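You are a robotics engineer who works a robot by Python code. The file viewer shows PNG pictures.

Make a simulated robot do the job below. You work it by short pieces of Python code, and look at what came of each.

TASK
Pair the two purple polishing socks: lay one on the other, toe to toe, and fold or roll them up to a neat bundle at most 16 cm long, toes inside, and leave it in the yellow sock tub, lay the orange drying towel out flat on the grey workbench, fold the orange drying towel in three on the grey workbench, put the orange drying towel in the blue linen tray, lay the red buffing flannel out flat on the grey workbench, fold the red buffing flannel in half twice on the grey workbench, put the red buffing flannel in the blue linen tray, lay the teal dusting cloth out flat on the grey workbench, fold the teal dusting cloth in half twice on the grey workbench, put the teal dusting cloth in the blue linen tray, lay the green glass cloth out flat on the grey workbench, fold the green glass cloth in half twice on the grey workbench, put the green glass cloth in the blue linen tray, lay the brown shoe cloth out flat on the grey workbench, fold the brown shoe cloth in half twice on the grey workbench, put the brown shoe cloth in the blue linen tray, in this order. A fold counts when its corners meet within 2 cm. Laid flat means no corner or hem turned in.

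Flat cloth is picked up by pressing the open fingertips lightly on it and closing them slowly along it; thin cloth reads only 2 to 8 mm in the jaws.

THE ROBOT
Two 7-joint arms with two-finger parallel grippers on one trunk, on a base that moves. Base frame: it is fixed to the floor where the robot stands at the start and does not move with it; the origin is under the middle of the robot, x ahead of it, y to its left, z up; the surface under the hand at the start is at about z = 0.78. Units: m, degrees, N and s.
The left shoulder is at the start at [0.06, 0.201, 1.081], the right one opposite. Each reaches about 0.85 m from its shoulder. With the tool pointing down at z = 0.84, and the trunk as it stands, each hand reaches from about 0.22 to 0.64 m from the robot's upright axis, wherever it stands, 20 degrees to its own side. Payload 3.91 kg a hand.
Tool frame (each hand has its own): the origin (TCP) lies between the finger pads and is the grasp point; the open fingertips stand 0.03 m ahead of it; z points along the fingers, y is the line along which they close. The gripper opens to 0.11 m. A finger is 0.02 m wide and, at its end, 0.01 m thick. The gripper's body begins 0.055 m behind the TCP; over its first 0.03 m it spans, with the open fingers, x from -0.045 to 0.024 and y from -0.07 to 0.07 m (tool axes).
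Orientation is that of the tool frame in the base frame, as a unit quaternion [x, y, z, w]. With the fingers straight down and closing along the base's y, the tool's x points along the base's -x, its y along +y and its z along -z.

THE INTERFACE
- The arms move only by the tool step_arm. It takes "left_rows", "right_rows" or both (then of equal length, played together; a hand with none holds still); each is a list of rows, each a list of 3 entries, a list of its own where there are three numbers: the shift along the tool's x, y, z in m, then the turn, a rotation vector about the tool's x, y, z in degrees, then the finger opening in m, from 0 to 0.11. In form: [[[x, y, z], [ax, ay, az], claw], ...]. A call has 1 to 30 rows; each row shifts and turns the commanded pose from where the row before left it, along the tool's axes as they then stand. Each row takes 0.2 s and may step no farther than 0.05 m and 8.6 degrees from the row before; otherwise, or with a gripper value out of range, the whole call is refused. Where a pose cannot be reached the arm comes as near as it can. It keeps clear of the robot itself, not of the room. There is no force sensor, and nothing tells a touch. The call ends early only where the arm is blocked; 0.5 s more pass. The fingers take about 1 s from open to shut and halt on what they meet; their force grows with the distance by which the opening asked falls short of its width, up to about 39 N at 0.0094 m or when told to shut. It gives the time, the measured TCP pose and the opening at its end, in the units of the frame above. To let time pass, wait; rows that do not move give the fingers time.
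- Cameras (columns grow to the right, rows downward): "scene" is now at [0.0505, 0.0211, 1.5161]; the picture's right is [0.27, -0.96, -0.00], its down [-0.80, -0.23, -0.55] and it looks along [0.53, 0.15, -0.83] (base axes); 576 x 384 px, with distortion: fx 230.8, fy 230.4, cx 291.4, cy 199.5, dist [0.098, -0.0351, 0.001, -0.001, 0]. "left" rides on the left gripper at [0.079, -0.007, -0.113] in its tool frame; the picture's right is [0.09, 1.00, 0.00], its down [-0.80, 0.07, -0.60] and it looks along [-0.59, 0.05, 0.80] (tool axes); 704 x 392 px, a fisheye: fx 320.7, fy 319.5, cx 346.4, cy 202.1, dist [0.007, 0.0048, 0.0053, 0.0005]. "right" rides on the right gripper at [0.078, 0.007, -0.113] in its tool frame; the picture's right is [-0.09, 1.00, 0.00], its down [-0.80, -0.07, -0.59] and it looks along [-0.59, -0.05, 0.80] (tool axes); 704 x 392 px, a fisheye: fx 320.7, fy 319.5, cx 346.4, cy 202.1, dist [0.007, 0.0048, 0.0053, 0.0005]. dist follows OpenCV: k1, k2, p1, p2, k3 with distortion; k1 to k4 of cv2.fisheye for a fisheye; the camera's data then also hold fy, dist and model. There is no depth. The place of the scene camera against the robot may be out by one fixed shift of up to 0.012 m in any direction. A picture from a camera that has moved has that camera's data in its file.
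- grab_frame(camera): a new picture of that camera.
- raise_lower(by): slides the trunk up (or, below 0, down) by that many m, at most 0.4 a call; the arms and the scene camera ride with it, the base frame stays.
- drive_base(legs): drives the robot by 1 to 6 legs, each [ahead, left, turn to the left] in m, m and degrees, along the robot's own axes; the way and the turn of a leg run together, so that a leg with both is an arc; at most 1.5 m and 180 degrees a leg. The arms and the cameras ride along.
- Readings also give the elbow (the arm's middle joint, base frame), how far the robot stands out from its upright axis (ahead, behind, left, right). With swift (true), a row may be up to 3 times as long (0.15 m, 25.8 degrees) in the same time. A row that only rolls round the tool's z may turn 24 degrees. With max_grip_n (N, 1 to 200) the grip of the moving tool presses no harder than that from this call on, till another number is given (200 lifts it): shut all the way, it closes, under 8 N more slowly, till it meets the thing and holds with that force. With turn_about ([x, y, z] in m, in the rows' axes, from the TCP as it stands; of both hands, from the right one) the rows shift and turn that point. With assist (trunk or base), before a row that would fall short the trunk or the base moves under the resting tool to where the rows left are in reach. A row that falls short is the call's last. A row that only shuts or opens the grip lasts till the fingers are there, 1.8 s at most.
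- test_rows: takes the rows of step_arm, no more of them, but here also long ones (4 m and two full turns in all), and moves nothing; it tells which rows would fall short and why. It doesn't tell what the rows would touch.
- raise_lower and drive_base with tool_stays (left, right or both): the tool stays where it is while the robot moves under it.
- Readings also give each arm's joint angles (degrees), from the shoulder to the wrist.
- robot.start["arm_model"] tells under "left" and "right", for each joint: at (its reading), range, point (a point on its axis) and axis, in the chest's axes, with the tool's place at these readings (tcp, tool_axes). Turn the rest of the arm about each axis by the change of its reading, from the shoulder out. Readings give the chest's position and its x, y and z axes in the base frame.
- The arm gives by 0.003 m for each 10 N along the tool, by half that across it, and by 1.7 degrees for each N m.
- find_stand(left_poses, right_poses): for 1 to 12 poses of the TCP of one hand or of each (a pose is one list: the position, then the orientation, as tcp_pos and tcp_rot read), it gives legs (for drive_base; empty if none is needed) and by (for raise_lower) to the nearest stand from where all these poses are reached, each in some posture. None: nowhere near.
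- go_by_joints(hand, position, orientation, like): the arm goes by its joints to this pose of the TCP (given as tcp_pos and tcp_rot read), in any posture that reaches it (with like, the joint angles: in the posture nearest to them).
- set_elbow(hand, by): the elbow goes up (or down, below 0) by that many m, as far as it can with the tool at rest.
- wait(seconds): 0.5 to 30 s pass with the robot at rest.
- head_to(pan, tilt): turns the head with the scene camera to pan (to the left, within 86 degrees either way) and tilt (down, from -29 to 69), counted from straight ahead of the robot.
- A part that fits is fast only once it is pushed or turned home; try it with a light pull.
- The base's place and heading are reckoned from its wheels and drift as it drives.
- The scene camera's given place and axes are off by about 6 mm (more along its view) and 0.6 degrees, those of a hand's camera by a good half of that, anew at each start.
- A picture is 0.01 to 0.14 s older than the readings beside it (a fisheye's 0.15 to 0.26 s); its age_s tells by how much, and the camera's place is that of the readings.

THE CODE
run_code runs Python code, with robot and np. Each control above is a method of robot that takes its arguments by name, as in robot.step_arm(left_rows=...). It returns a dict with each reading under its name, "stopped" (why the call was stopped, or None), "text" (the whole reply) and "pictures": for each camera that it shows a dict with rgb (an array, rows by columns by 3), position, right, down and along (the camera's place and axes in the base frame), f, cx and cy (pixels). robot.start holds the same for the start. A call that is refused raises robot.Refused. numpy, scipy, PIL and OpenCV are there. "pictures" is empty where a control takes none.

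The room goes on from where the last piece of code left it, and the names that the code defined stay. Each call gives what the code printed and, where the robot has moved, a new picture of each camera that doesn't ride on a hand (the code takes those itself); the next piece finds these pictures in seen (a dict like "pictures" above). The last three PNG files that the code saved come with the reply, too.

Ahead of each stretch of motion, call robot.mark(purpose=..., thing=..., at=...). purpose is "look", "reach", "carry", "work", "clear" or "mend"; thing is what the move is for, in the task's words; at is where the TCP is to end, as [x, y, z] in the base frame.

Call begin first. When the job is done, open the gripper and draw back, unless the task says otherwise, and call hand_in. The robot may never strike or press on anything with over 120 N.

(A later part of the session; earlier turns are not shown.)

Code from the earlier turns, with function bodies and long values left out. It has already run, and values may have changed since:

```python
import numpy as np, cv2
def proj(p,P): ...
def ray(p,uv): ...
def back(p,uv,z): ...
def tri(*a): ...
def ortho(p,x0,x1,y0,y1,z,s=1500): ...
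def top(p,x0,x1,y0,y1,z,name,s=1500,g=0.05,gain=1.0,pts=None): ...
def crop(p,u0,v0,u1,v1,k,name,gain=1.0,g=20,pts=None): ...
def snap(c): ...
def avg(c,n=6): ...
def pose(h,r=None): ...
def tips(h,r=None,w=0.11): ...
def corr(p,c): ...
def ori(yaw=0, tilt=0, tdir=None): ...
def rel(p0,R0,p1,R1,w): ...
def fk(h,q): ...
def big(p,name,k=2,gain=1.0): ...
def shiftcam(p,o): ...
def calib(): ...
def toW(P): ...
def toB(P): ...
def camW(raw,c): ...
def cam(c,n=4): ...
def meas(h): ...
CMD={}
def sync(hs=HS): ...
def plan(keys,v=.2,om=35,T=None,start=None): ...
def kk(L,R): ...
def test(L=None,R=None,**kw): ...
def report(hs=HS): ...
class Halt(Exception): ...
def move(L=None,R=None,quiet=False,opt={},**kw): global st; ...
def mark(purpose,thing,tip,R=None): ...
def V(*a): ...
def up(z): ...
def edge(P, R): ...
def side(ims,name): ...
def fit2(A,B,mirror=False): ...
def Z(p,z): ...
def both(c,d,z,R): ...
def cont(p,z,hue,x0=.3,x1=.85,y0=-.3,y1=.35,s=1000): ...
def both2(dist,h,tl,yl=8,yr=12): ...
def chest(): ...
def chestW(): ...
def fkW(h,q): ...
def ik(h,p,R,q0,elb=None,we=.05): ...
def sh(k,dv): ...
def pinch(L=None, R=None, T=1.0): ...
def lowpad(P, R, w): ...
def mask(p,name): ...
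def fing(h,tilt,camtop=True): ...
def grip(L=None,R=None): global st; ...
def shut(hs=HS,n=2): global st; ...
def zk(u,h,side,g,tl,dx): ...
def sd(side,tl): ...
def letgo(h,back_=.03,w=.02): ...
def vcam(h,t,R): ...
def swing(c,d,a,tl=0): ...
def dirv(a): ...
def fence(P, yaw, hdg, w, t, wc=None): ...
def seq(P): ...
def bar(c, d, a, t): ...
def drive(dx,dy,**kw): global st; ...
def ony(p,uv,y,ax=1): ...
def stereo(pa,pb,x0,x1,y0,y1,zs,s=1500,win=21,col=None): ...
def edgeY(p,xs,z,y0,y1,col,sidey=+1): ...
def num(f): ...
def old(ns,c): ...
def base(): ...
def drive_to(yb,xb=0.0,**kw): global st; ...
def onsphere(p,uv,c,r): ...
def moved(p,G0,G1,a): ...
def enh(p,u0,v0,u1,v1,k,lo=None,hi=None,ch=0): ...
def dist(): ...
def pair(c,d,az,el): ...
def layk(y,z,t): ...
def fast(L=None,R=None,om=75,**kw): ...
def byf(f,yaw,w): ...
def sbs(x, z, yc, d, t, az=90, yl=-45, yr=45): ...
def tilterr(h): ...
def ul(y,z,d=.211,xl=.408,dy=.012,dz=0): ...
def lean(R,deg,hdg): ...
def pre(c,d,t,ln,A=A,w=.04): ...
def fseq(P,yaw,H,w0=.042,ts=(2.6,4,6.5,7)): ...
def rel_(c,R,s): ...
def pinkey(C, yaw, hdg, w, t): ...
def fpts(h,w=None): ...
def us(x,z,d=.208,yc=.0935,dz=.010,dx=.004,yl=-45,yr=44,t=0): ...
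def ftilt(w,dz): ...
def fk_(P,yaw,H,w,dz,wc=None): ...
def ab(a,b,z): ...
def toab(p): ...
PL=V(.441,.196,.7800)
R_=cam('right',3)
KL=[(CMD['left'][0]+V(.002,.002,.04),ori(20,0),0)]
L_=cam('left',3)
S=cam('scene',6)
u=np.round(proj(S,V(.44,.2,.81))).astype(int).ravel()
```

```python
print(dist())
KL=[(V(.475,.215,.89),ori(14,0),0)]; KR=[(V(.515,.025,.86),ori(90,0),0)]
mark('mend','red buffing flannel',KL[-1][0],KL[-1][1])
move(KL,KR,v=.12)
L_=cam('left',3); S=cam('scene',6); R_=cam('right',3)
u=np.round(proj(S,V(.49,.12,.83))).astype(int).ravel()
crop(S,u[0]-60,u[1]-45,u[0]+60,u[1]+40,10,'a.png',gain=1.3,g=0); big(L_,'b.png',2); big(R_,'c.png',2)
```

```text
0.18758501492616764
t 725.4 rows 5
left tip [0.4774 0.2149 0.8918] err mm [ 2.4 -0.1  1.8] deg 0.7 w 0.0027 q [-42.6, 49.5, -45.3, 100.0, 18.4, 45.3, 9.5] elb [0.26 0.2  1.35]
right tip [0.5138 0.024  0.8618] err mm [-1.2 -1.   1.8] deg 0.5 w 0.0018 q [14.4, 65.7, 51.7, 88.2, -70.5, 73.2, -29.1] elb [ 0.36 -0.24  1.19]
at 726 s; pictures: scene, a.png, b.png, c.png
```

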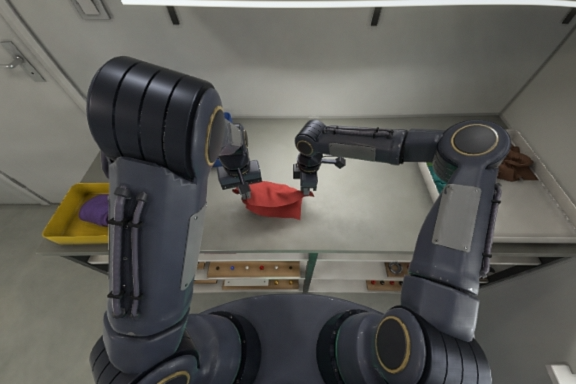

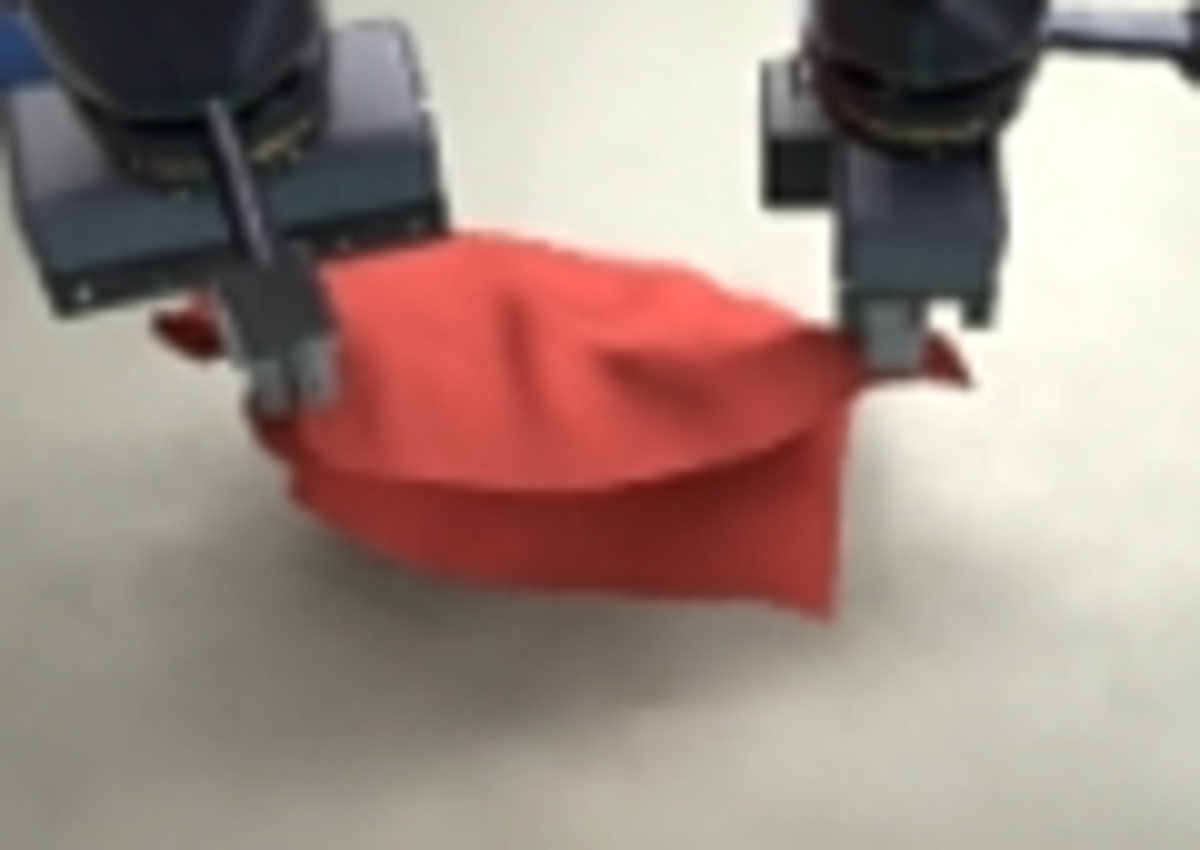

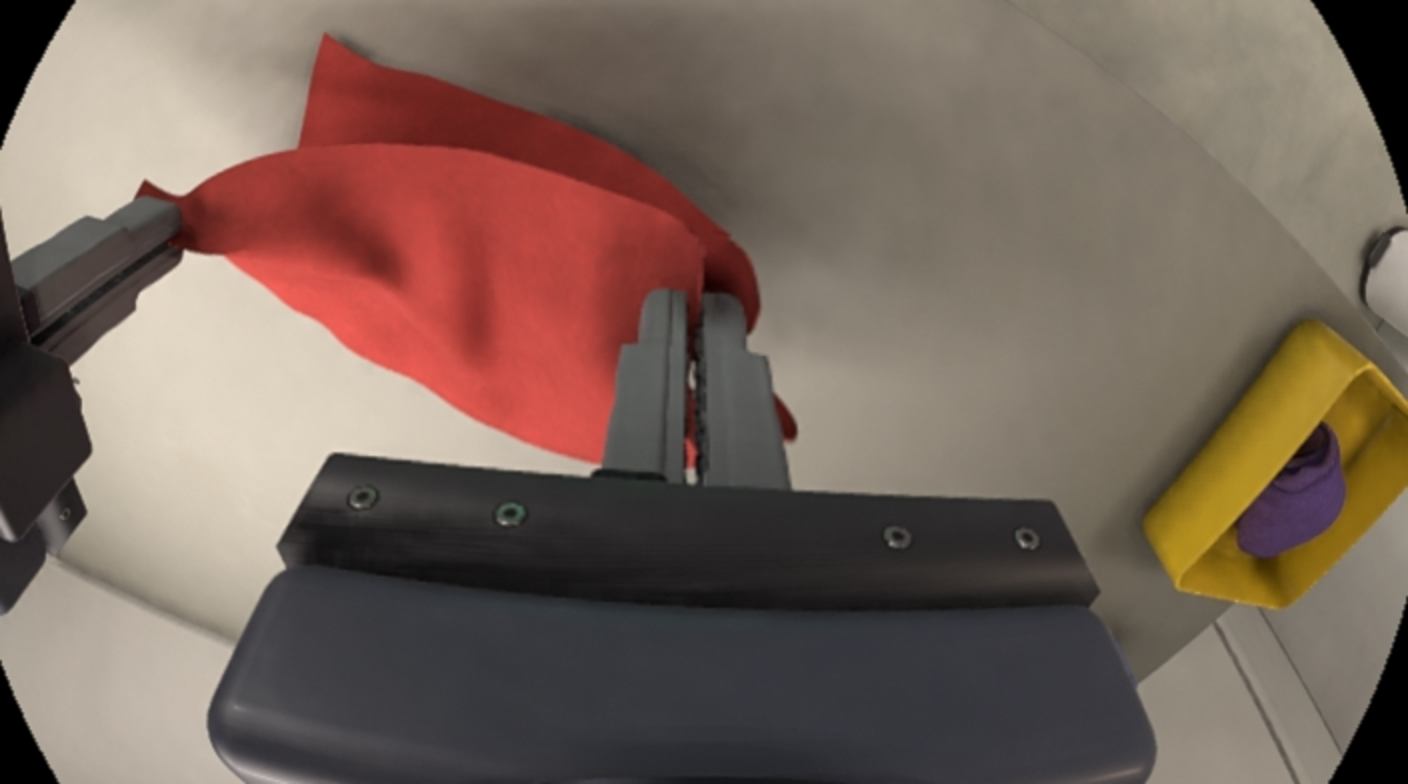

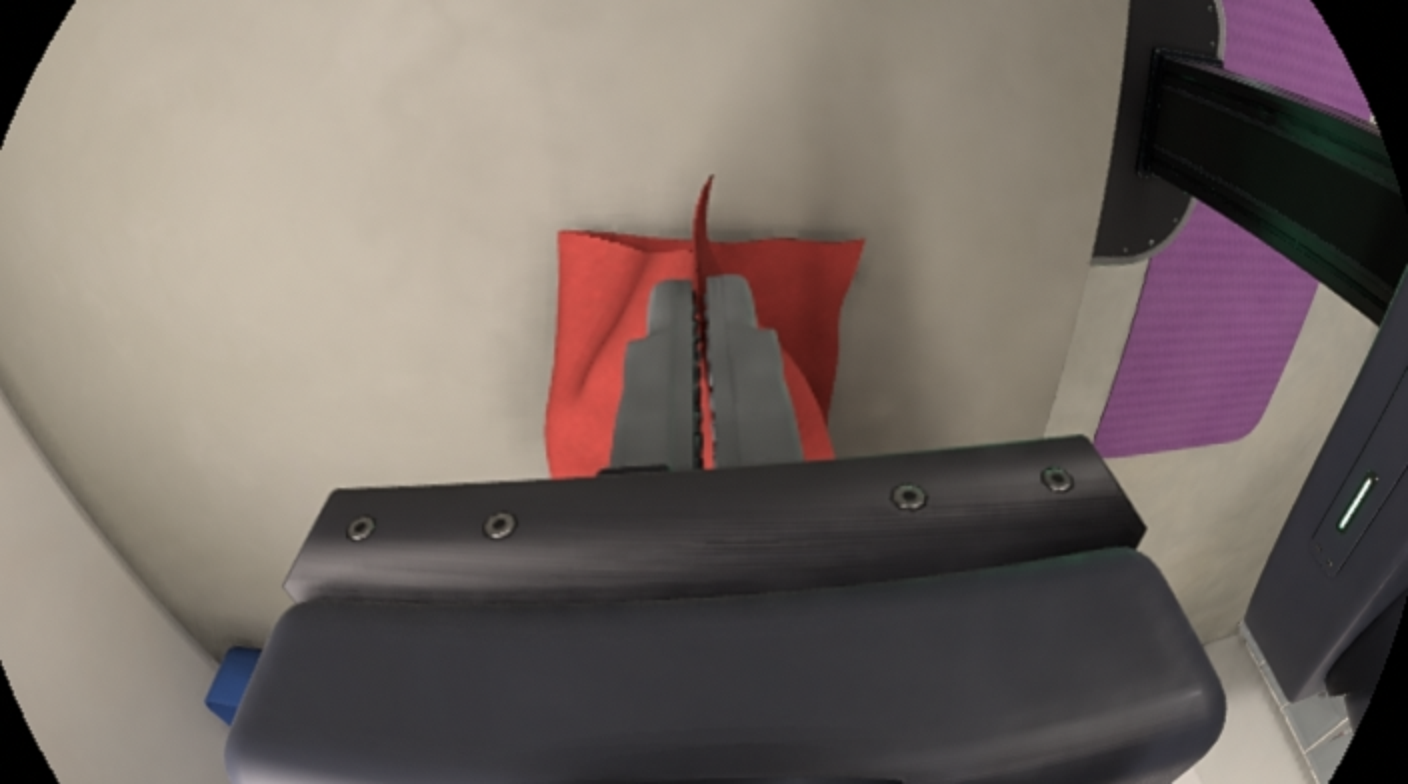

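```python
B=back(R_,(865/2,240/2),.780); print(B, back(L_,(325/2,33/2),.780))
KL=[(V(.468,.222,.82),ori(14,0),0)]; KR=[(V(.575,.022,.885),ori(90,0),0)]
mark('mend','red buffing flannel',KL[-1][0],KL[-1][1])
move(KL,KR,v=.12,quiet=True)
move([(V(.466,.232,.82),ori(14,0),.045)],None,T=[.6],quiet=True)
KL=[(V(.462,.22,.875),ori(22,0),.045),(V(.455,.13,.87),ori(38,0),.045)]
if test(KL,None): move(KL,None,v=.2)
L_=cam('left',3); S=cam('scene',6); R_=cam('right',3)
top(L_,0.40,0.60,-0.02,0.30,0.781,'a.png',s=4000,g=0.02,gain=1.3); big(L_,'b.png',2); big(R_,'c.png',2)
```

```text
[0.45   0.0441 0.78  ] [0.4508 0.0441 0.78  ]
test 5 every row is in reach
t 730.0 rows 5
left tip [0.4568 0.1297 0.871 ] err mm [ 1.8 -0.3  1. ] deg 0.3 w 0.0448 q [-54.1, 58.5, -47.3, 99.3, 28.8, 45.6, 37.1] elb [0.23 0.12 1.33]
at 730 s; pictures: scene, a.png, b.png, c.png
```

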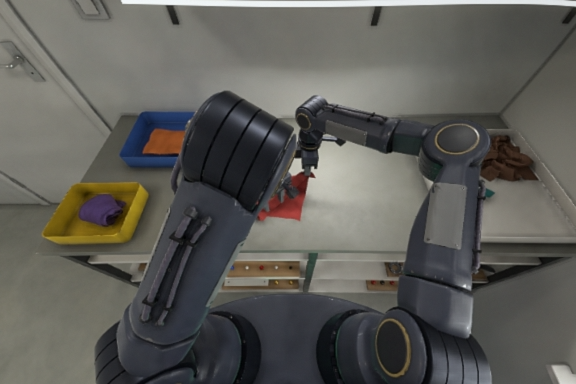

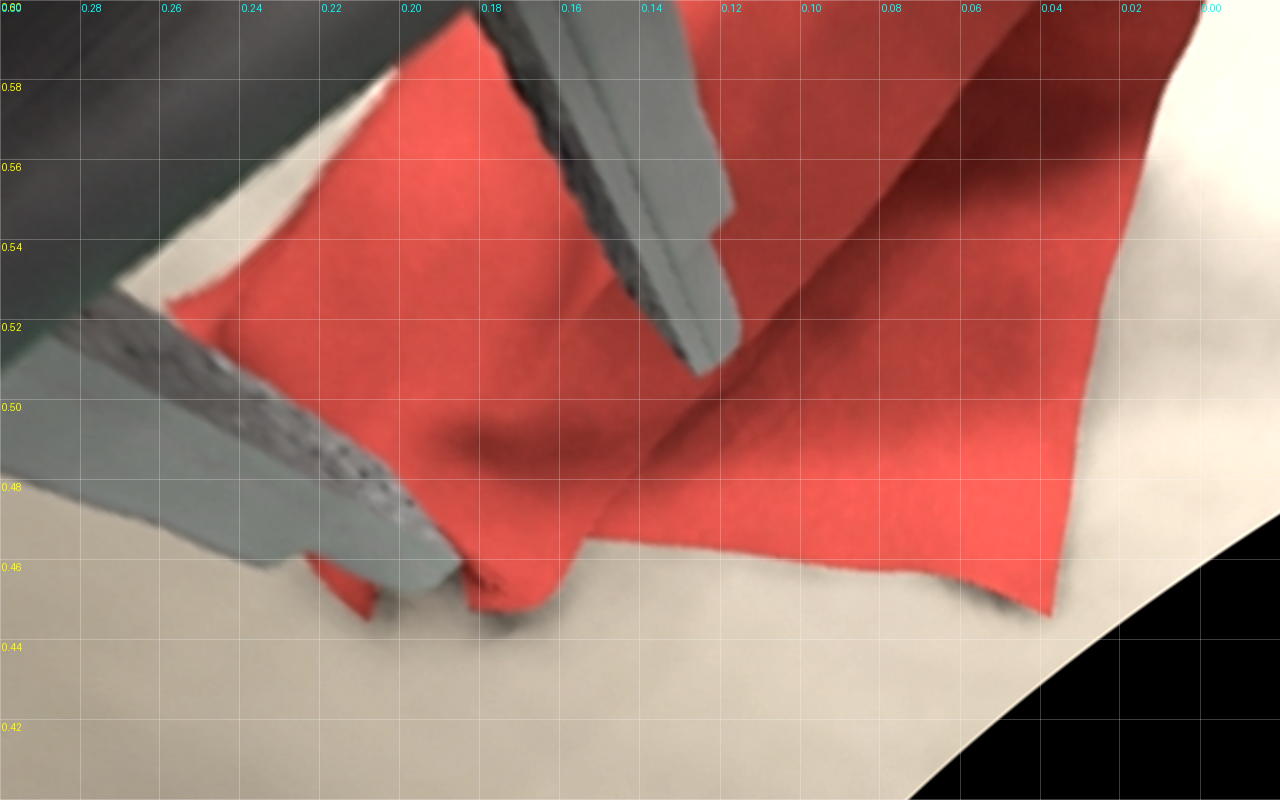

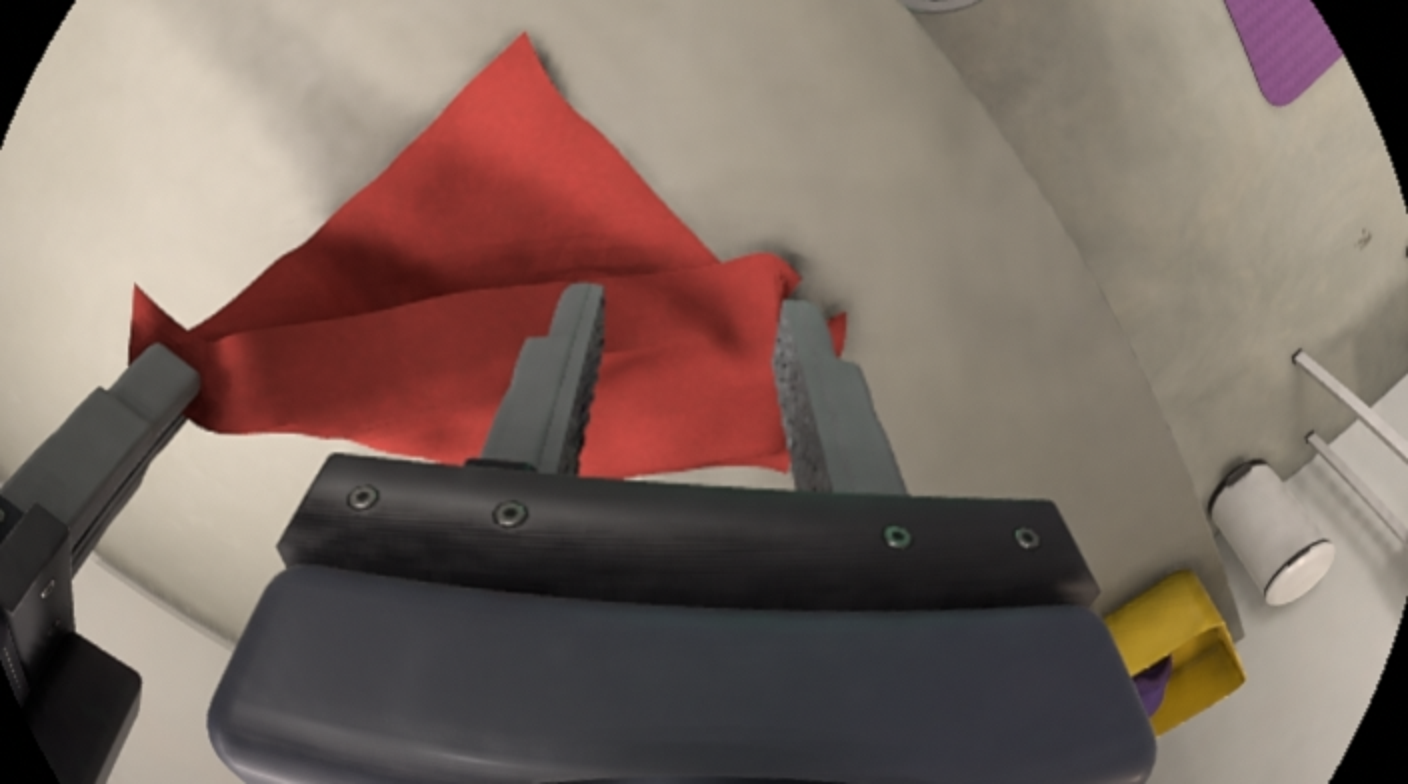

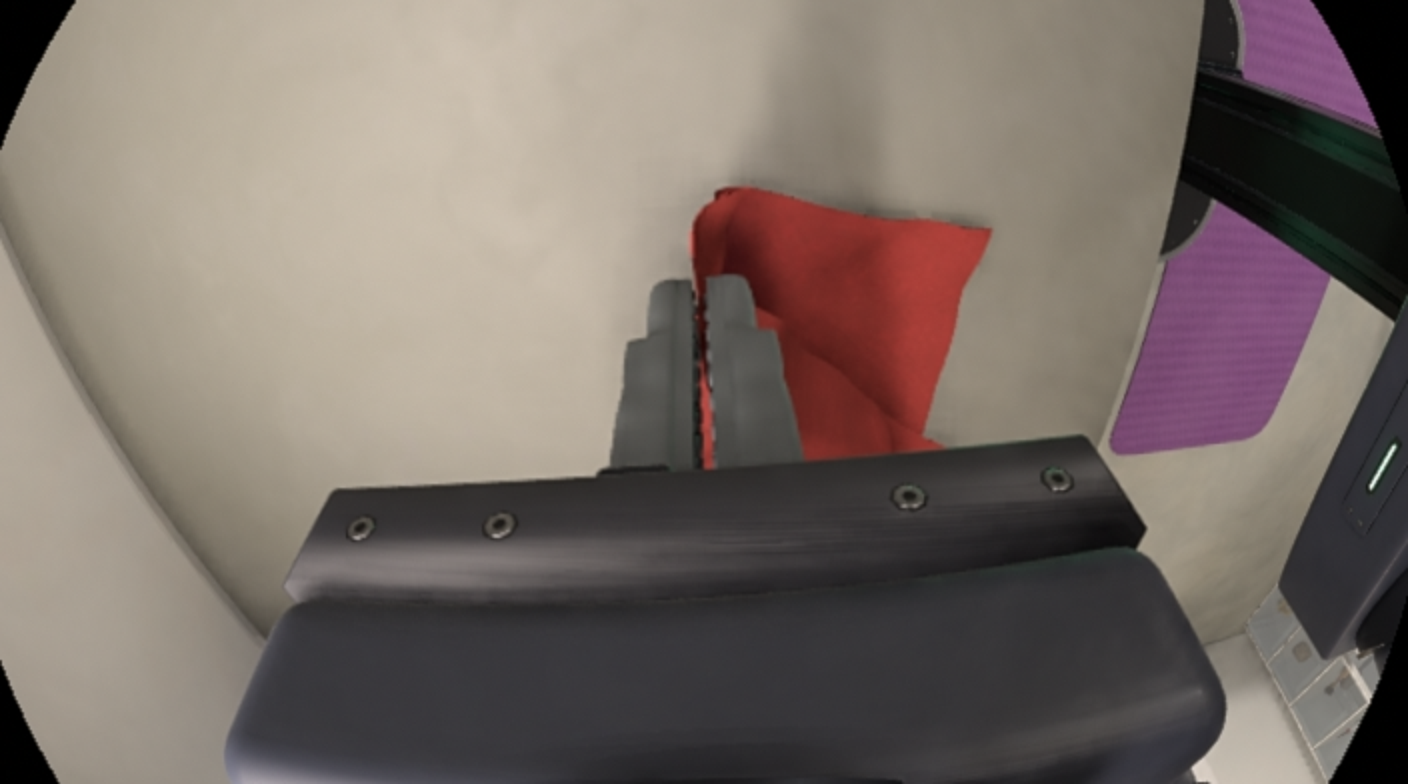

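```python
B=V(.446,.037,0); c=B+dirv(35)*.041+V(-.002,0,0)
RLp=ori(35,14,35)
KL=[(Z(c,.815),RLp,.045),(Z(c,.7785),RLp,.045)]
KR=[(V(.598,.008,.882),ori(90,10,180),0)]*2
if test(KL,KR):
    mark('mend','red buffing flannel',KL[-1][0],RLp)
    move(KL[:1],KR[:1],v=.15,quiet=True)
    L_=cam('left',3); top(L_,0.40,0.56,-0.02,0.16,0.781,'a.png',s=4000,g=0.02,gain=1.3,pts=[Z(c,.781)]); report()
```

```text
test 5 every row is in reach
left tip [0.4822 0.062  0.8161] err mm [4.6 1.5 1.1] deg 0.7 w 0.0448 q [-64.2, 75.6, -48.2, 92.5, 31.2, 36.1, 48.5] elb [0.21 0.04 1.26]
right tip [0.5969 0.0062 0.883 ] err mm [-1.1 -1.8  1. ] deg 0.6 w 0.0018 q [6.9, 74.6, 51.8, 52.8, -63.3, 90.9, -52.2] elb [ 0.39 -0.19  1.15]
at 732 s; pictures: scene, a.png
```

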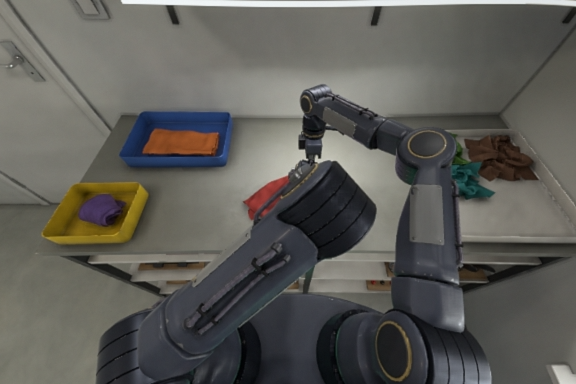

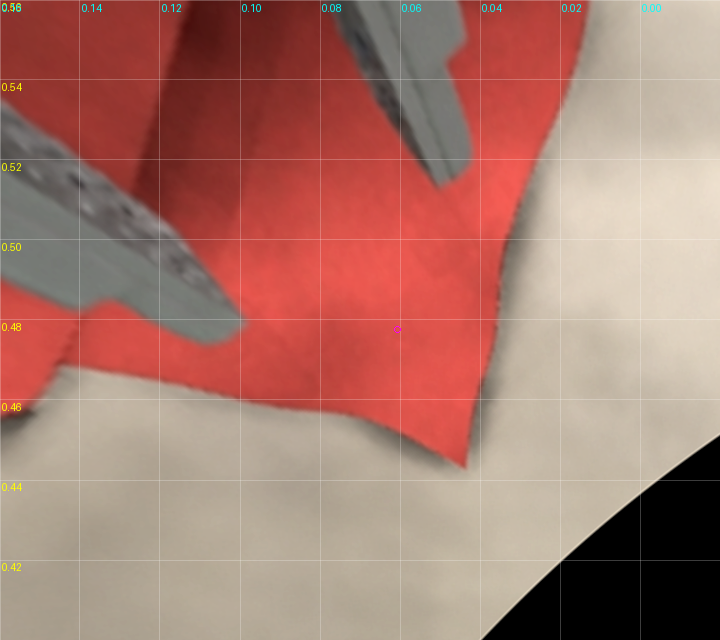

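```python
c=V(.478,.0635,0)
move([(Z(c,.779),RLp,.045)],None,v=.08,quiet=True)
move([(Z(c,.779),RLp,0)],None,T=[1.5],quiet=True); grip(0,None); report(['left'])
L_=cam('left',3); big(L_,'b.png',2)
```

```text
left w 0.0 742.0
left tip [0.4839 0.0633 0.7838] err mm [ 5.9 -0.2  4.8] deg 0.3 w 0.0 q [-61.5, 78.7, -45.4, 92.0, 32.4, 31.6, 47.8] elb [0.22 0.03 1.24]
at 742 s; pictures: scene, b.png
```

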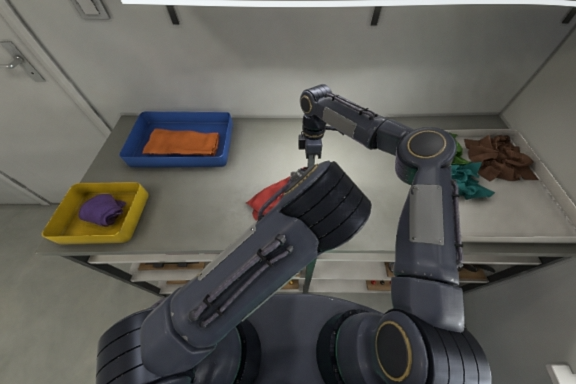

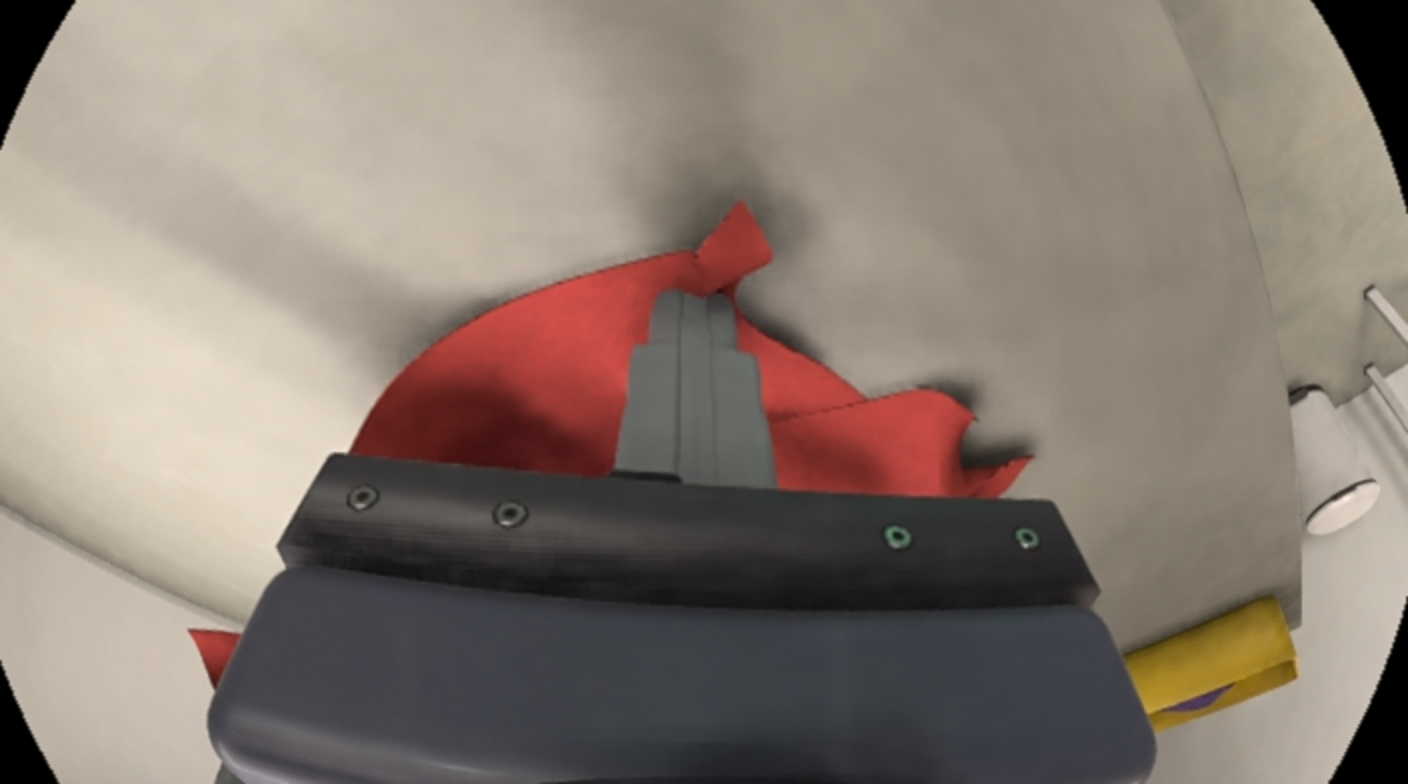

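```python
mark('mend','red buffing flannel',Z(c,.81))
move([(Z(c,.795),RLp,0),(Z(c,.812),ori(35,6,35),.045)],None,T=[.3,.6])
L_=cam('left',3); top(L_,0.40,0.56,-0.02,0.16,0.782,'a.png',s=4000,g=0.02,gain=1.3,pts=[Z(c,.782)]); big(L_,'b.png',2)
```

```text
t 744.1 rows 6
left tip [0.4814 0.0641 0.811 ] err mm [ 3.4  0.6 -1. ] deg 0.3 w 0.0452 q [-56.9, 72.3, -43.9, 90.0, 31.3, 40.0, 43.8] elb [0.24 0.07 1.27]
at 744 s; pictures: scene, a.png, b.png
```

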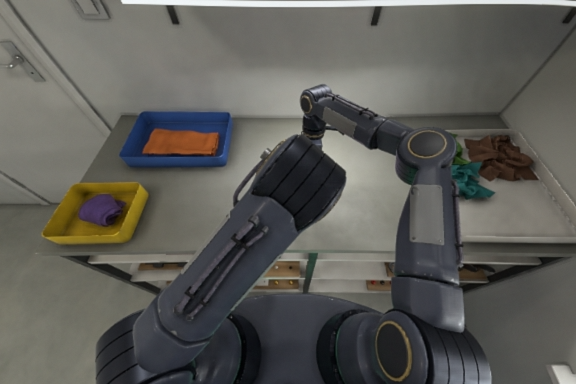

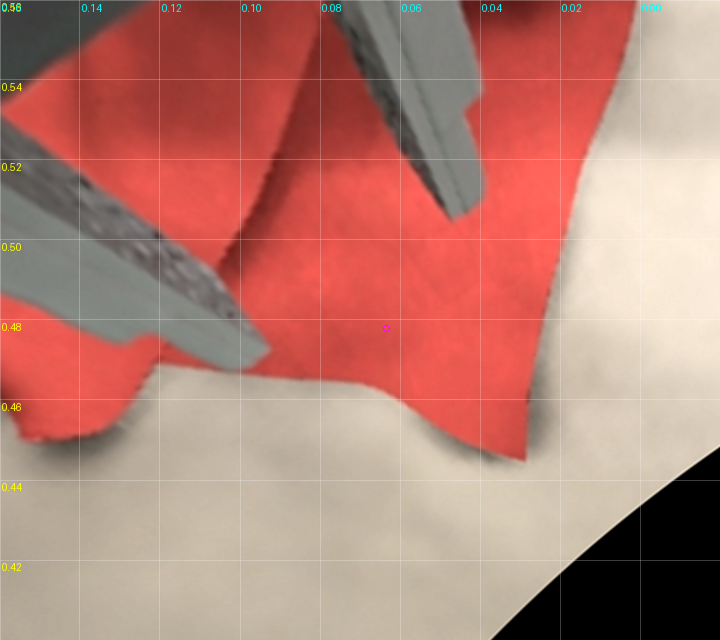

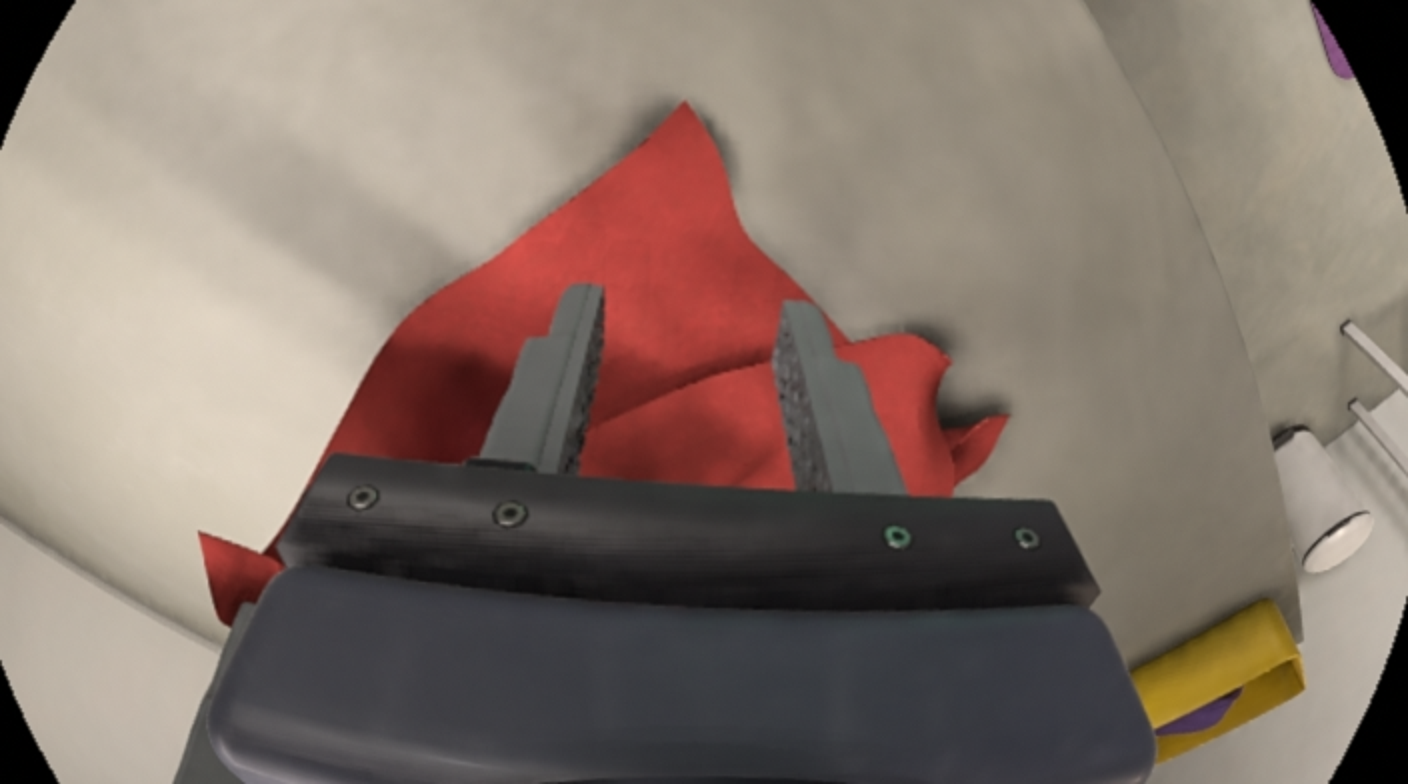

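```python
c=V(.478,.042,0); RLp=ori(-14,0)
KL=[(Z(c,.80),RLp,.033)]
if fast(KL,None,om=60):
    move([(Z(c,.7765),RLp,.033)],None,v=.07,quiet=True); print(fpts('left'))
    move([(Z(c,.777),RLp,0)],None,T=[1.3],quiet=True); grip(0,None); report(['left'])
    L_=cam('left',3); big(L_,'b.png',2)
```

```text
test 6 every row is in reach
t 746.2 rows 6
left tip [0.4823 0.0423 0.801 ] err mm [4.3 0.3 1. ] deg 0.6 w 0.0378 q [-47.2, 69.9, -30.9, 84.5, 17.8, 41.7, 4.3] elb [0.28 0.11 1.27]
([(array([0.4782, 0.0258, 0.7808]), array([0.4766, 0.019 , 0.7808])), (array([0.486 , 0.058 , 0.7808]), array([0.4876, 0.0648, 0.7808]))], 0.0)
left w 0.0022 751.4
left tip [0.4827 0.0424 0.7812] err mm [4.7 0.4 4.2] deg 0.2 w 0.0022 q [-45.7, 72.1, -29.7, 83.8, 18.1, 39.6, 3.7] elb [0.29 0.1  1.26]
at 751 s; pictures: scene, b.png
```

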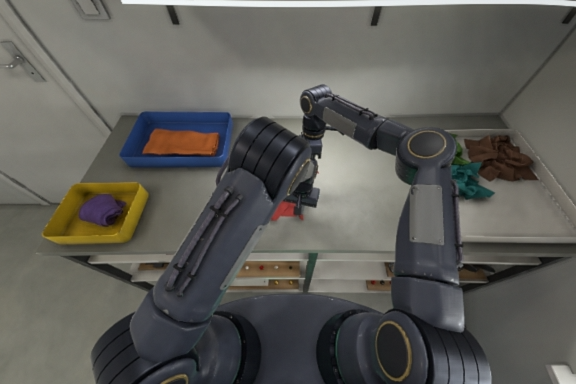

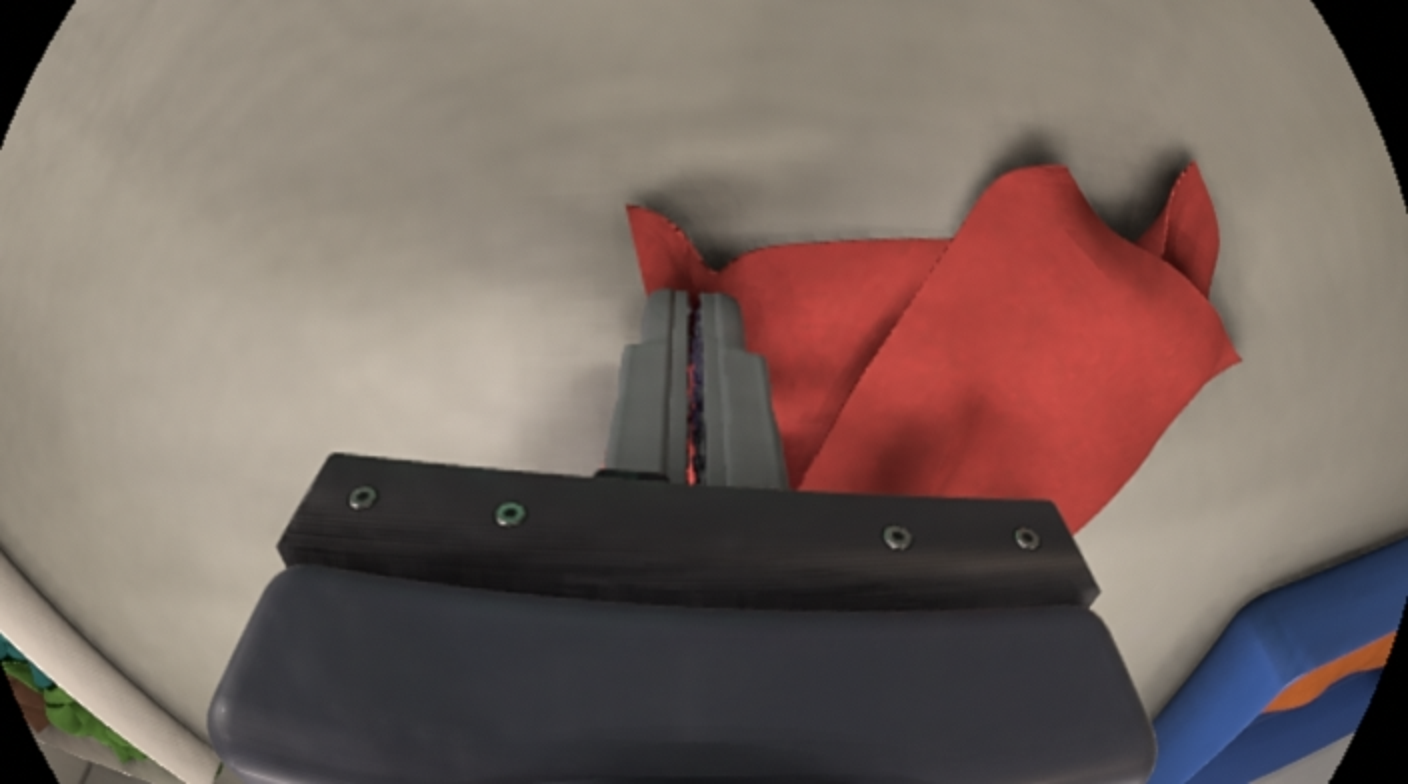

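```python
def hs(x,z,d=.205,t=0,yc=.082,yl=-90,yr=0): return (V(x,yc+d/2,z),ori(yl,t,0),0),(V(x,yc-d/2,z),ori(yr,t,0),0)
a,b=hs(.62,1.07,.205,18)
KL=[(V(.49,.075,.86),ori(-30,0),0),(V(.55,.15,.98),ori(-65,8,0),0),a]
KR=[(V(.60,-.005,.91),ori(75,0),0),(V(.61,-.02,.99),ori(35,8,0),0),b]
mark('mend','red buffing flannel',a[0],a[1])
fast(KL,KR,om=55,v=.18)
S=cam('scene',6); L_=cam('left',3); R_=cam('right',3)
u=np.round(proj(S,V(.62,.08,.95))).astype(int).ravel()
crop(S,u[0]-70,u[1]-60,u[0]+70,u[1]+55,8,'a.png',gain=1.3,g=0); big(L_,'b.png',2); big(R_,'c.png',2)
```

```text
test 12 every row is in reach
t 754.4 rows 12
left tip [0.6226 0.1753 1.0708] err mm [ 2.6 -9.2  0.8] deg 1.2 w 0.0022 q [-31.4, 40.6, -20.9, 68.5, -10.4, 60.5, -72.8] elb [0.25 0.26 1.36]
right tip [ 0.6182 -0.0126  1.074 ] err mm [-1.8  7.9  4. ] deg 2.4 w 0.002 q [7.0, 45.6, 49.1, 70.8, -59.5, 75.7, 42.7] elb [ 0.31 -0.23  1.29]
at 756 s; pictures: scene, a.png, b.png, c.png
```

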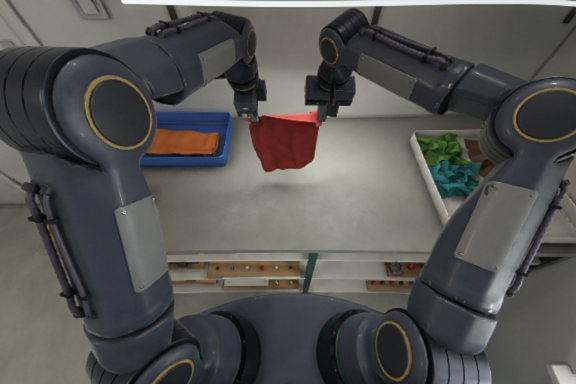

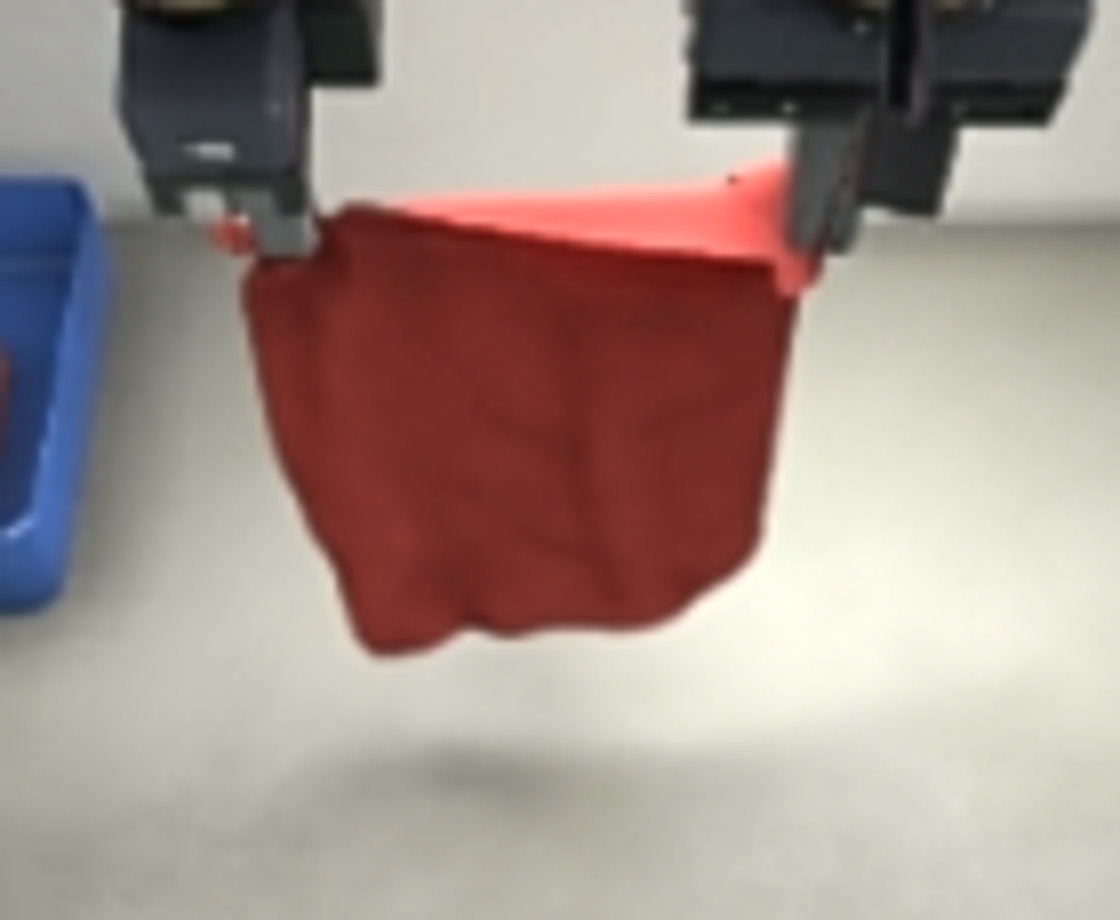

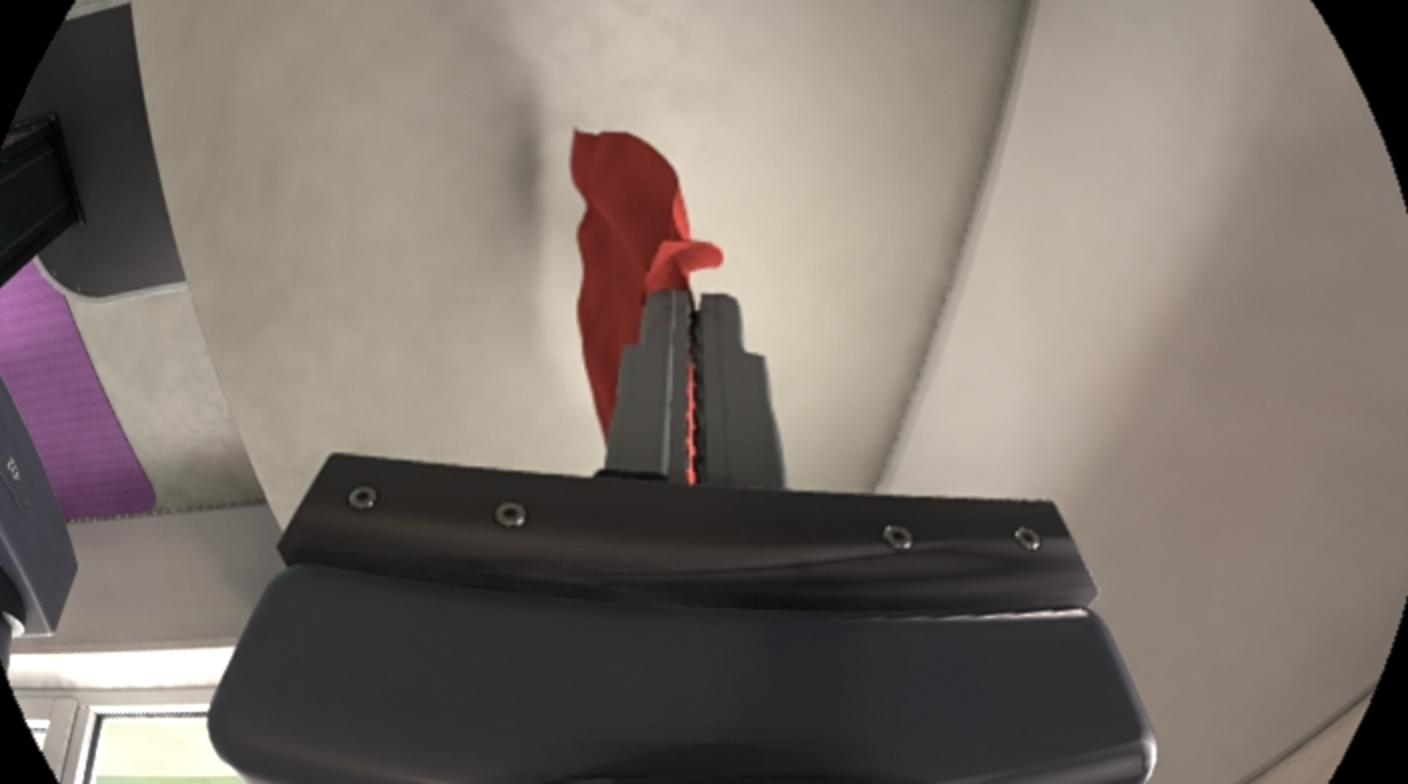

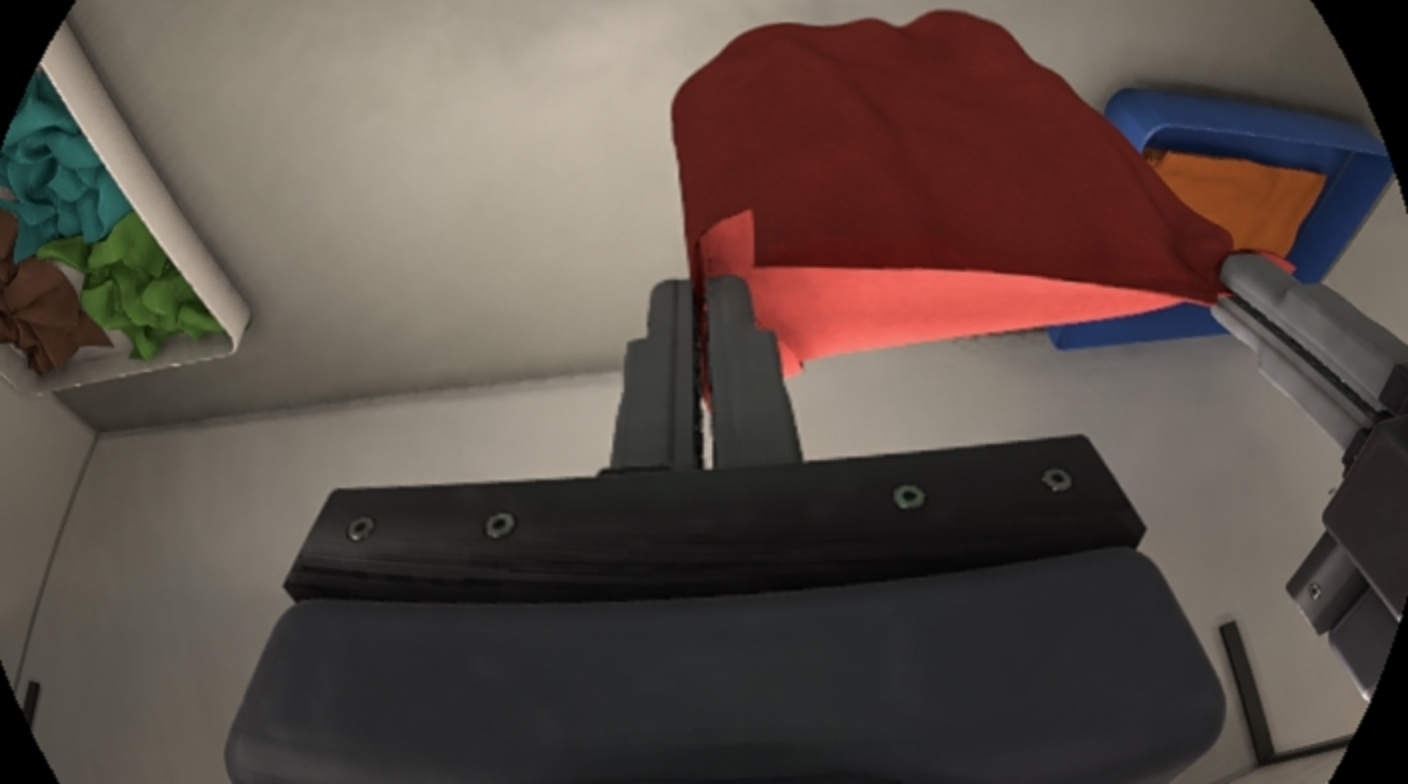

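```python
P=[hs(.72,1.045,.186,29),hs(.66,.968,.186,15),hs(.57,.908,.186,3),hs(.48,.84,.186,0),hs(.435,.80,.186,0)]
KL=[p[0] for p in P]; KR=[p[1] for p in P]
if test(KL,KR,v=.2):
    mark('mend','red buffing flannel',KL[-1][0],KL[-1][1]); move(KL,KR,v=.2)
    S=cam('scene',6); L_=cam('left',3); R_=cam('right',3)
    top(S,0.36,0.76,-0.12,0.28,0.782,'a.png',s=2400,g=0.05,gain=1.2); big(L_,'b.png',2); big(R_,'c.png',2)
```

```text
test 14 every row is in reach
t 759.8 rows 14
left tip [0.4398 0.1736 0.8034] err mm [ 4.8 -1.4  3.4] deg 0.5 w 0.0022 q [-28.6, 53.2, -19.7, 106.7, -7.0, 27.2, -67.9] elb [0.3  0.23 1.32]
right tip [ 0.4345 -0.0084  0.8009] err mm [-0.5  2.6  0.9] deg 1.2 w 0.002 q [15.5, 58.7, 37.2, 108.0, -72.9, 53.4, 70.6] elb [ 0.35 -0.25  1.22]
at 760 s; pictures: scene, a.png, b.png, c.png
```

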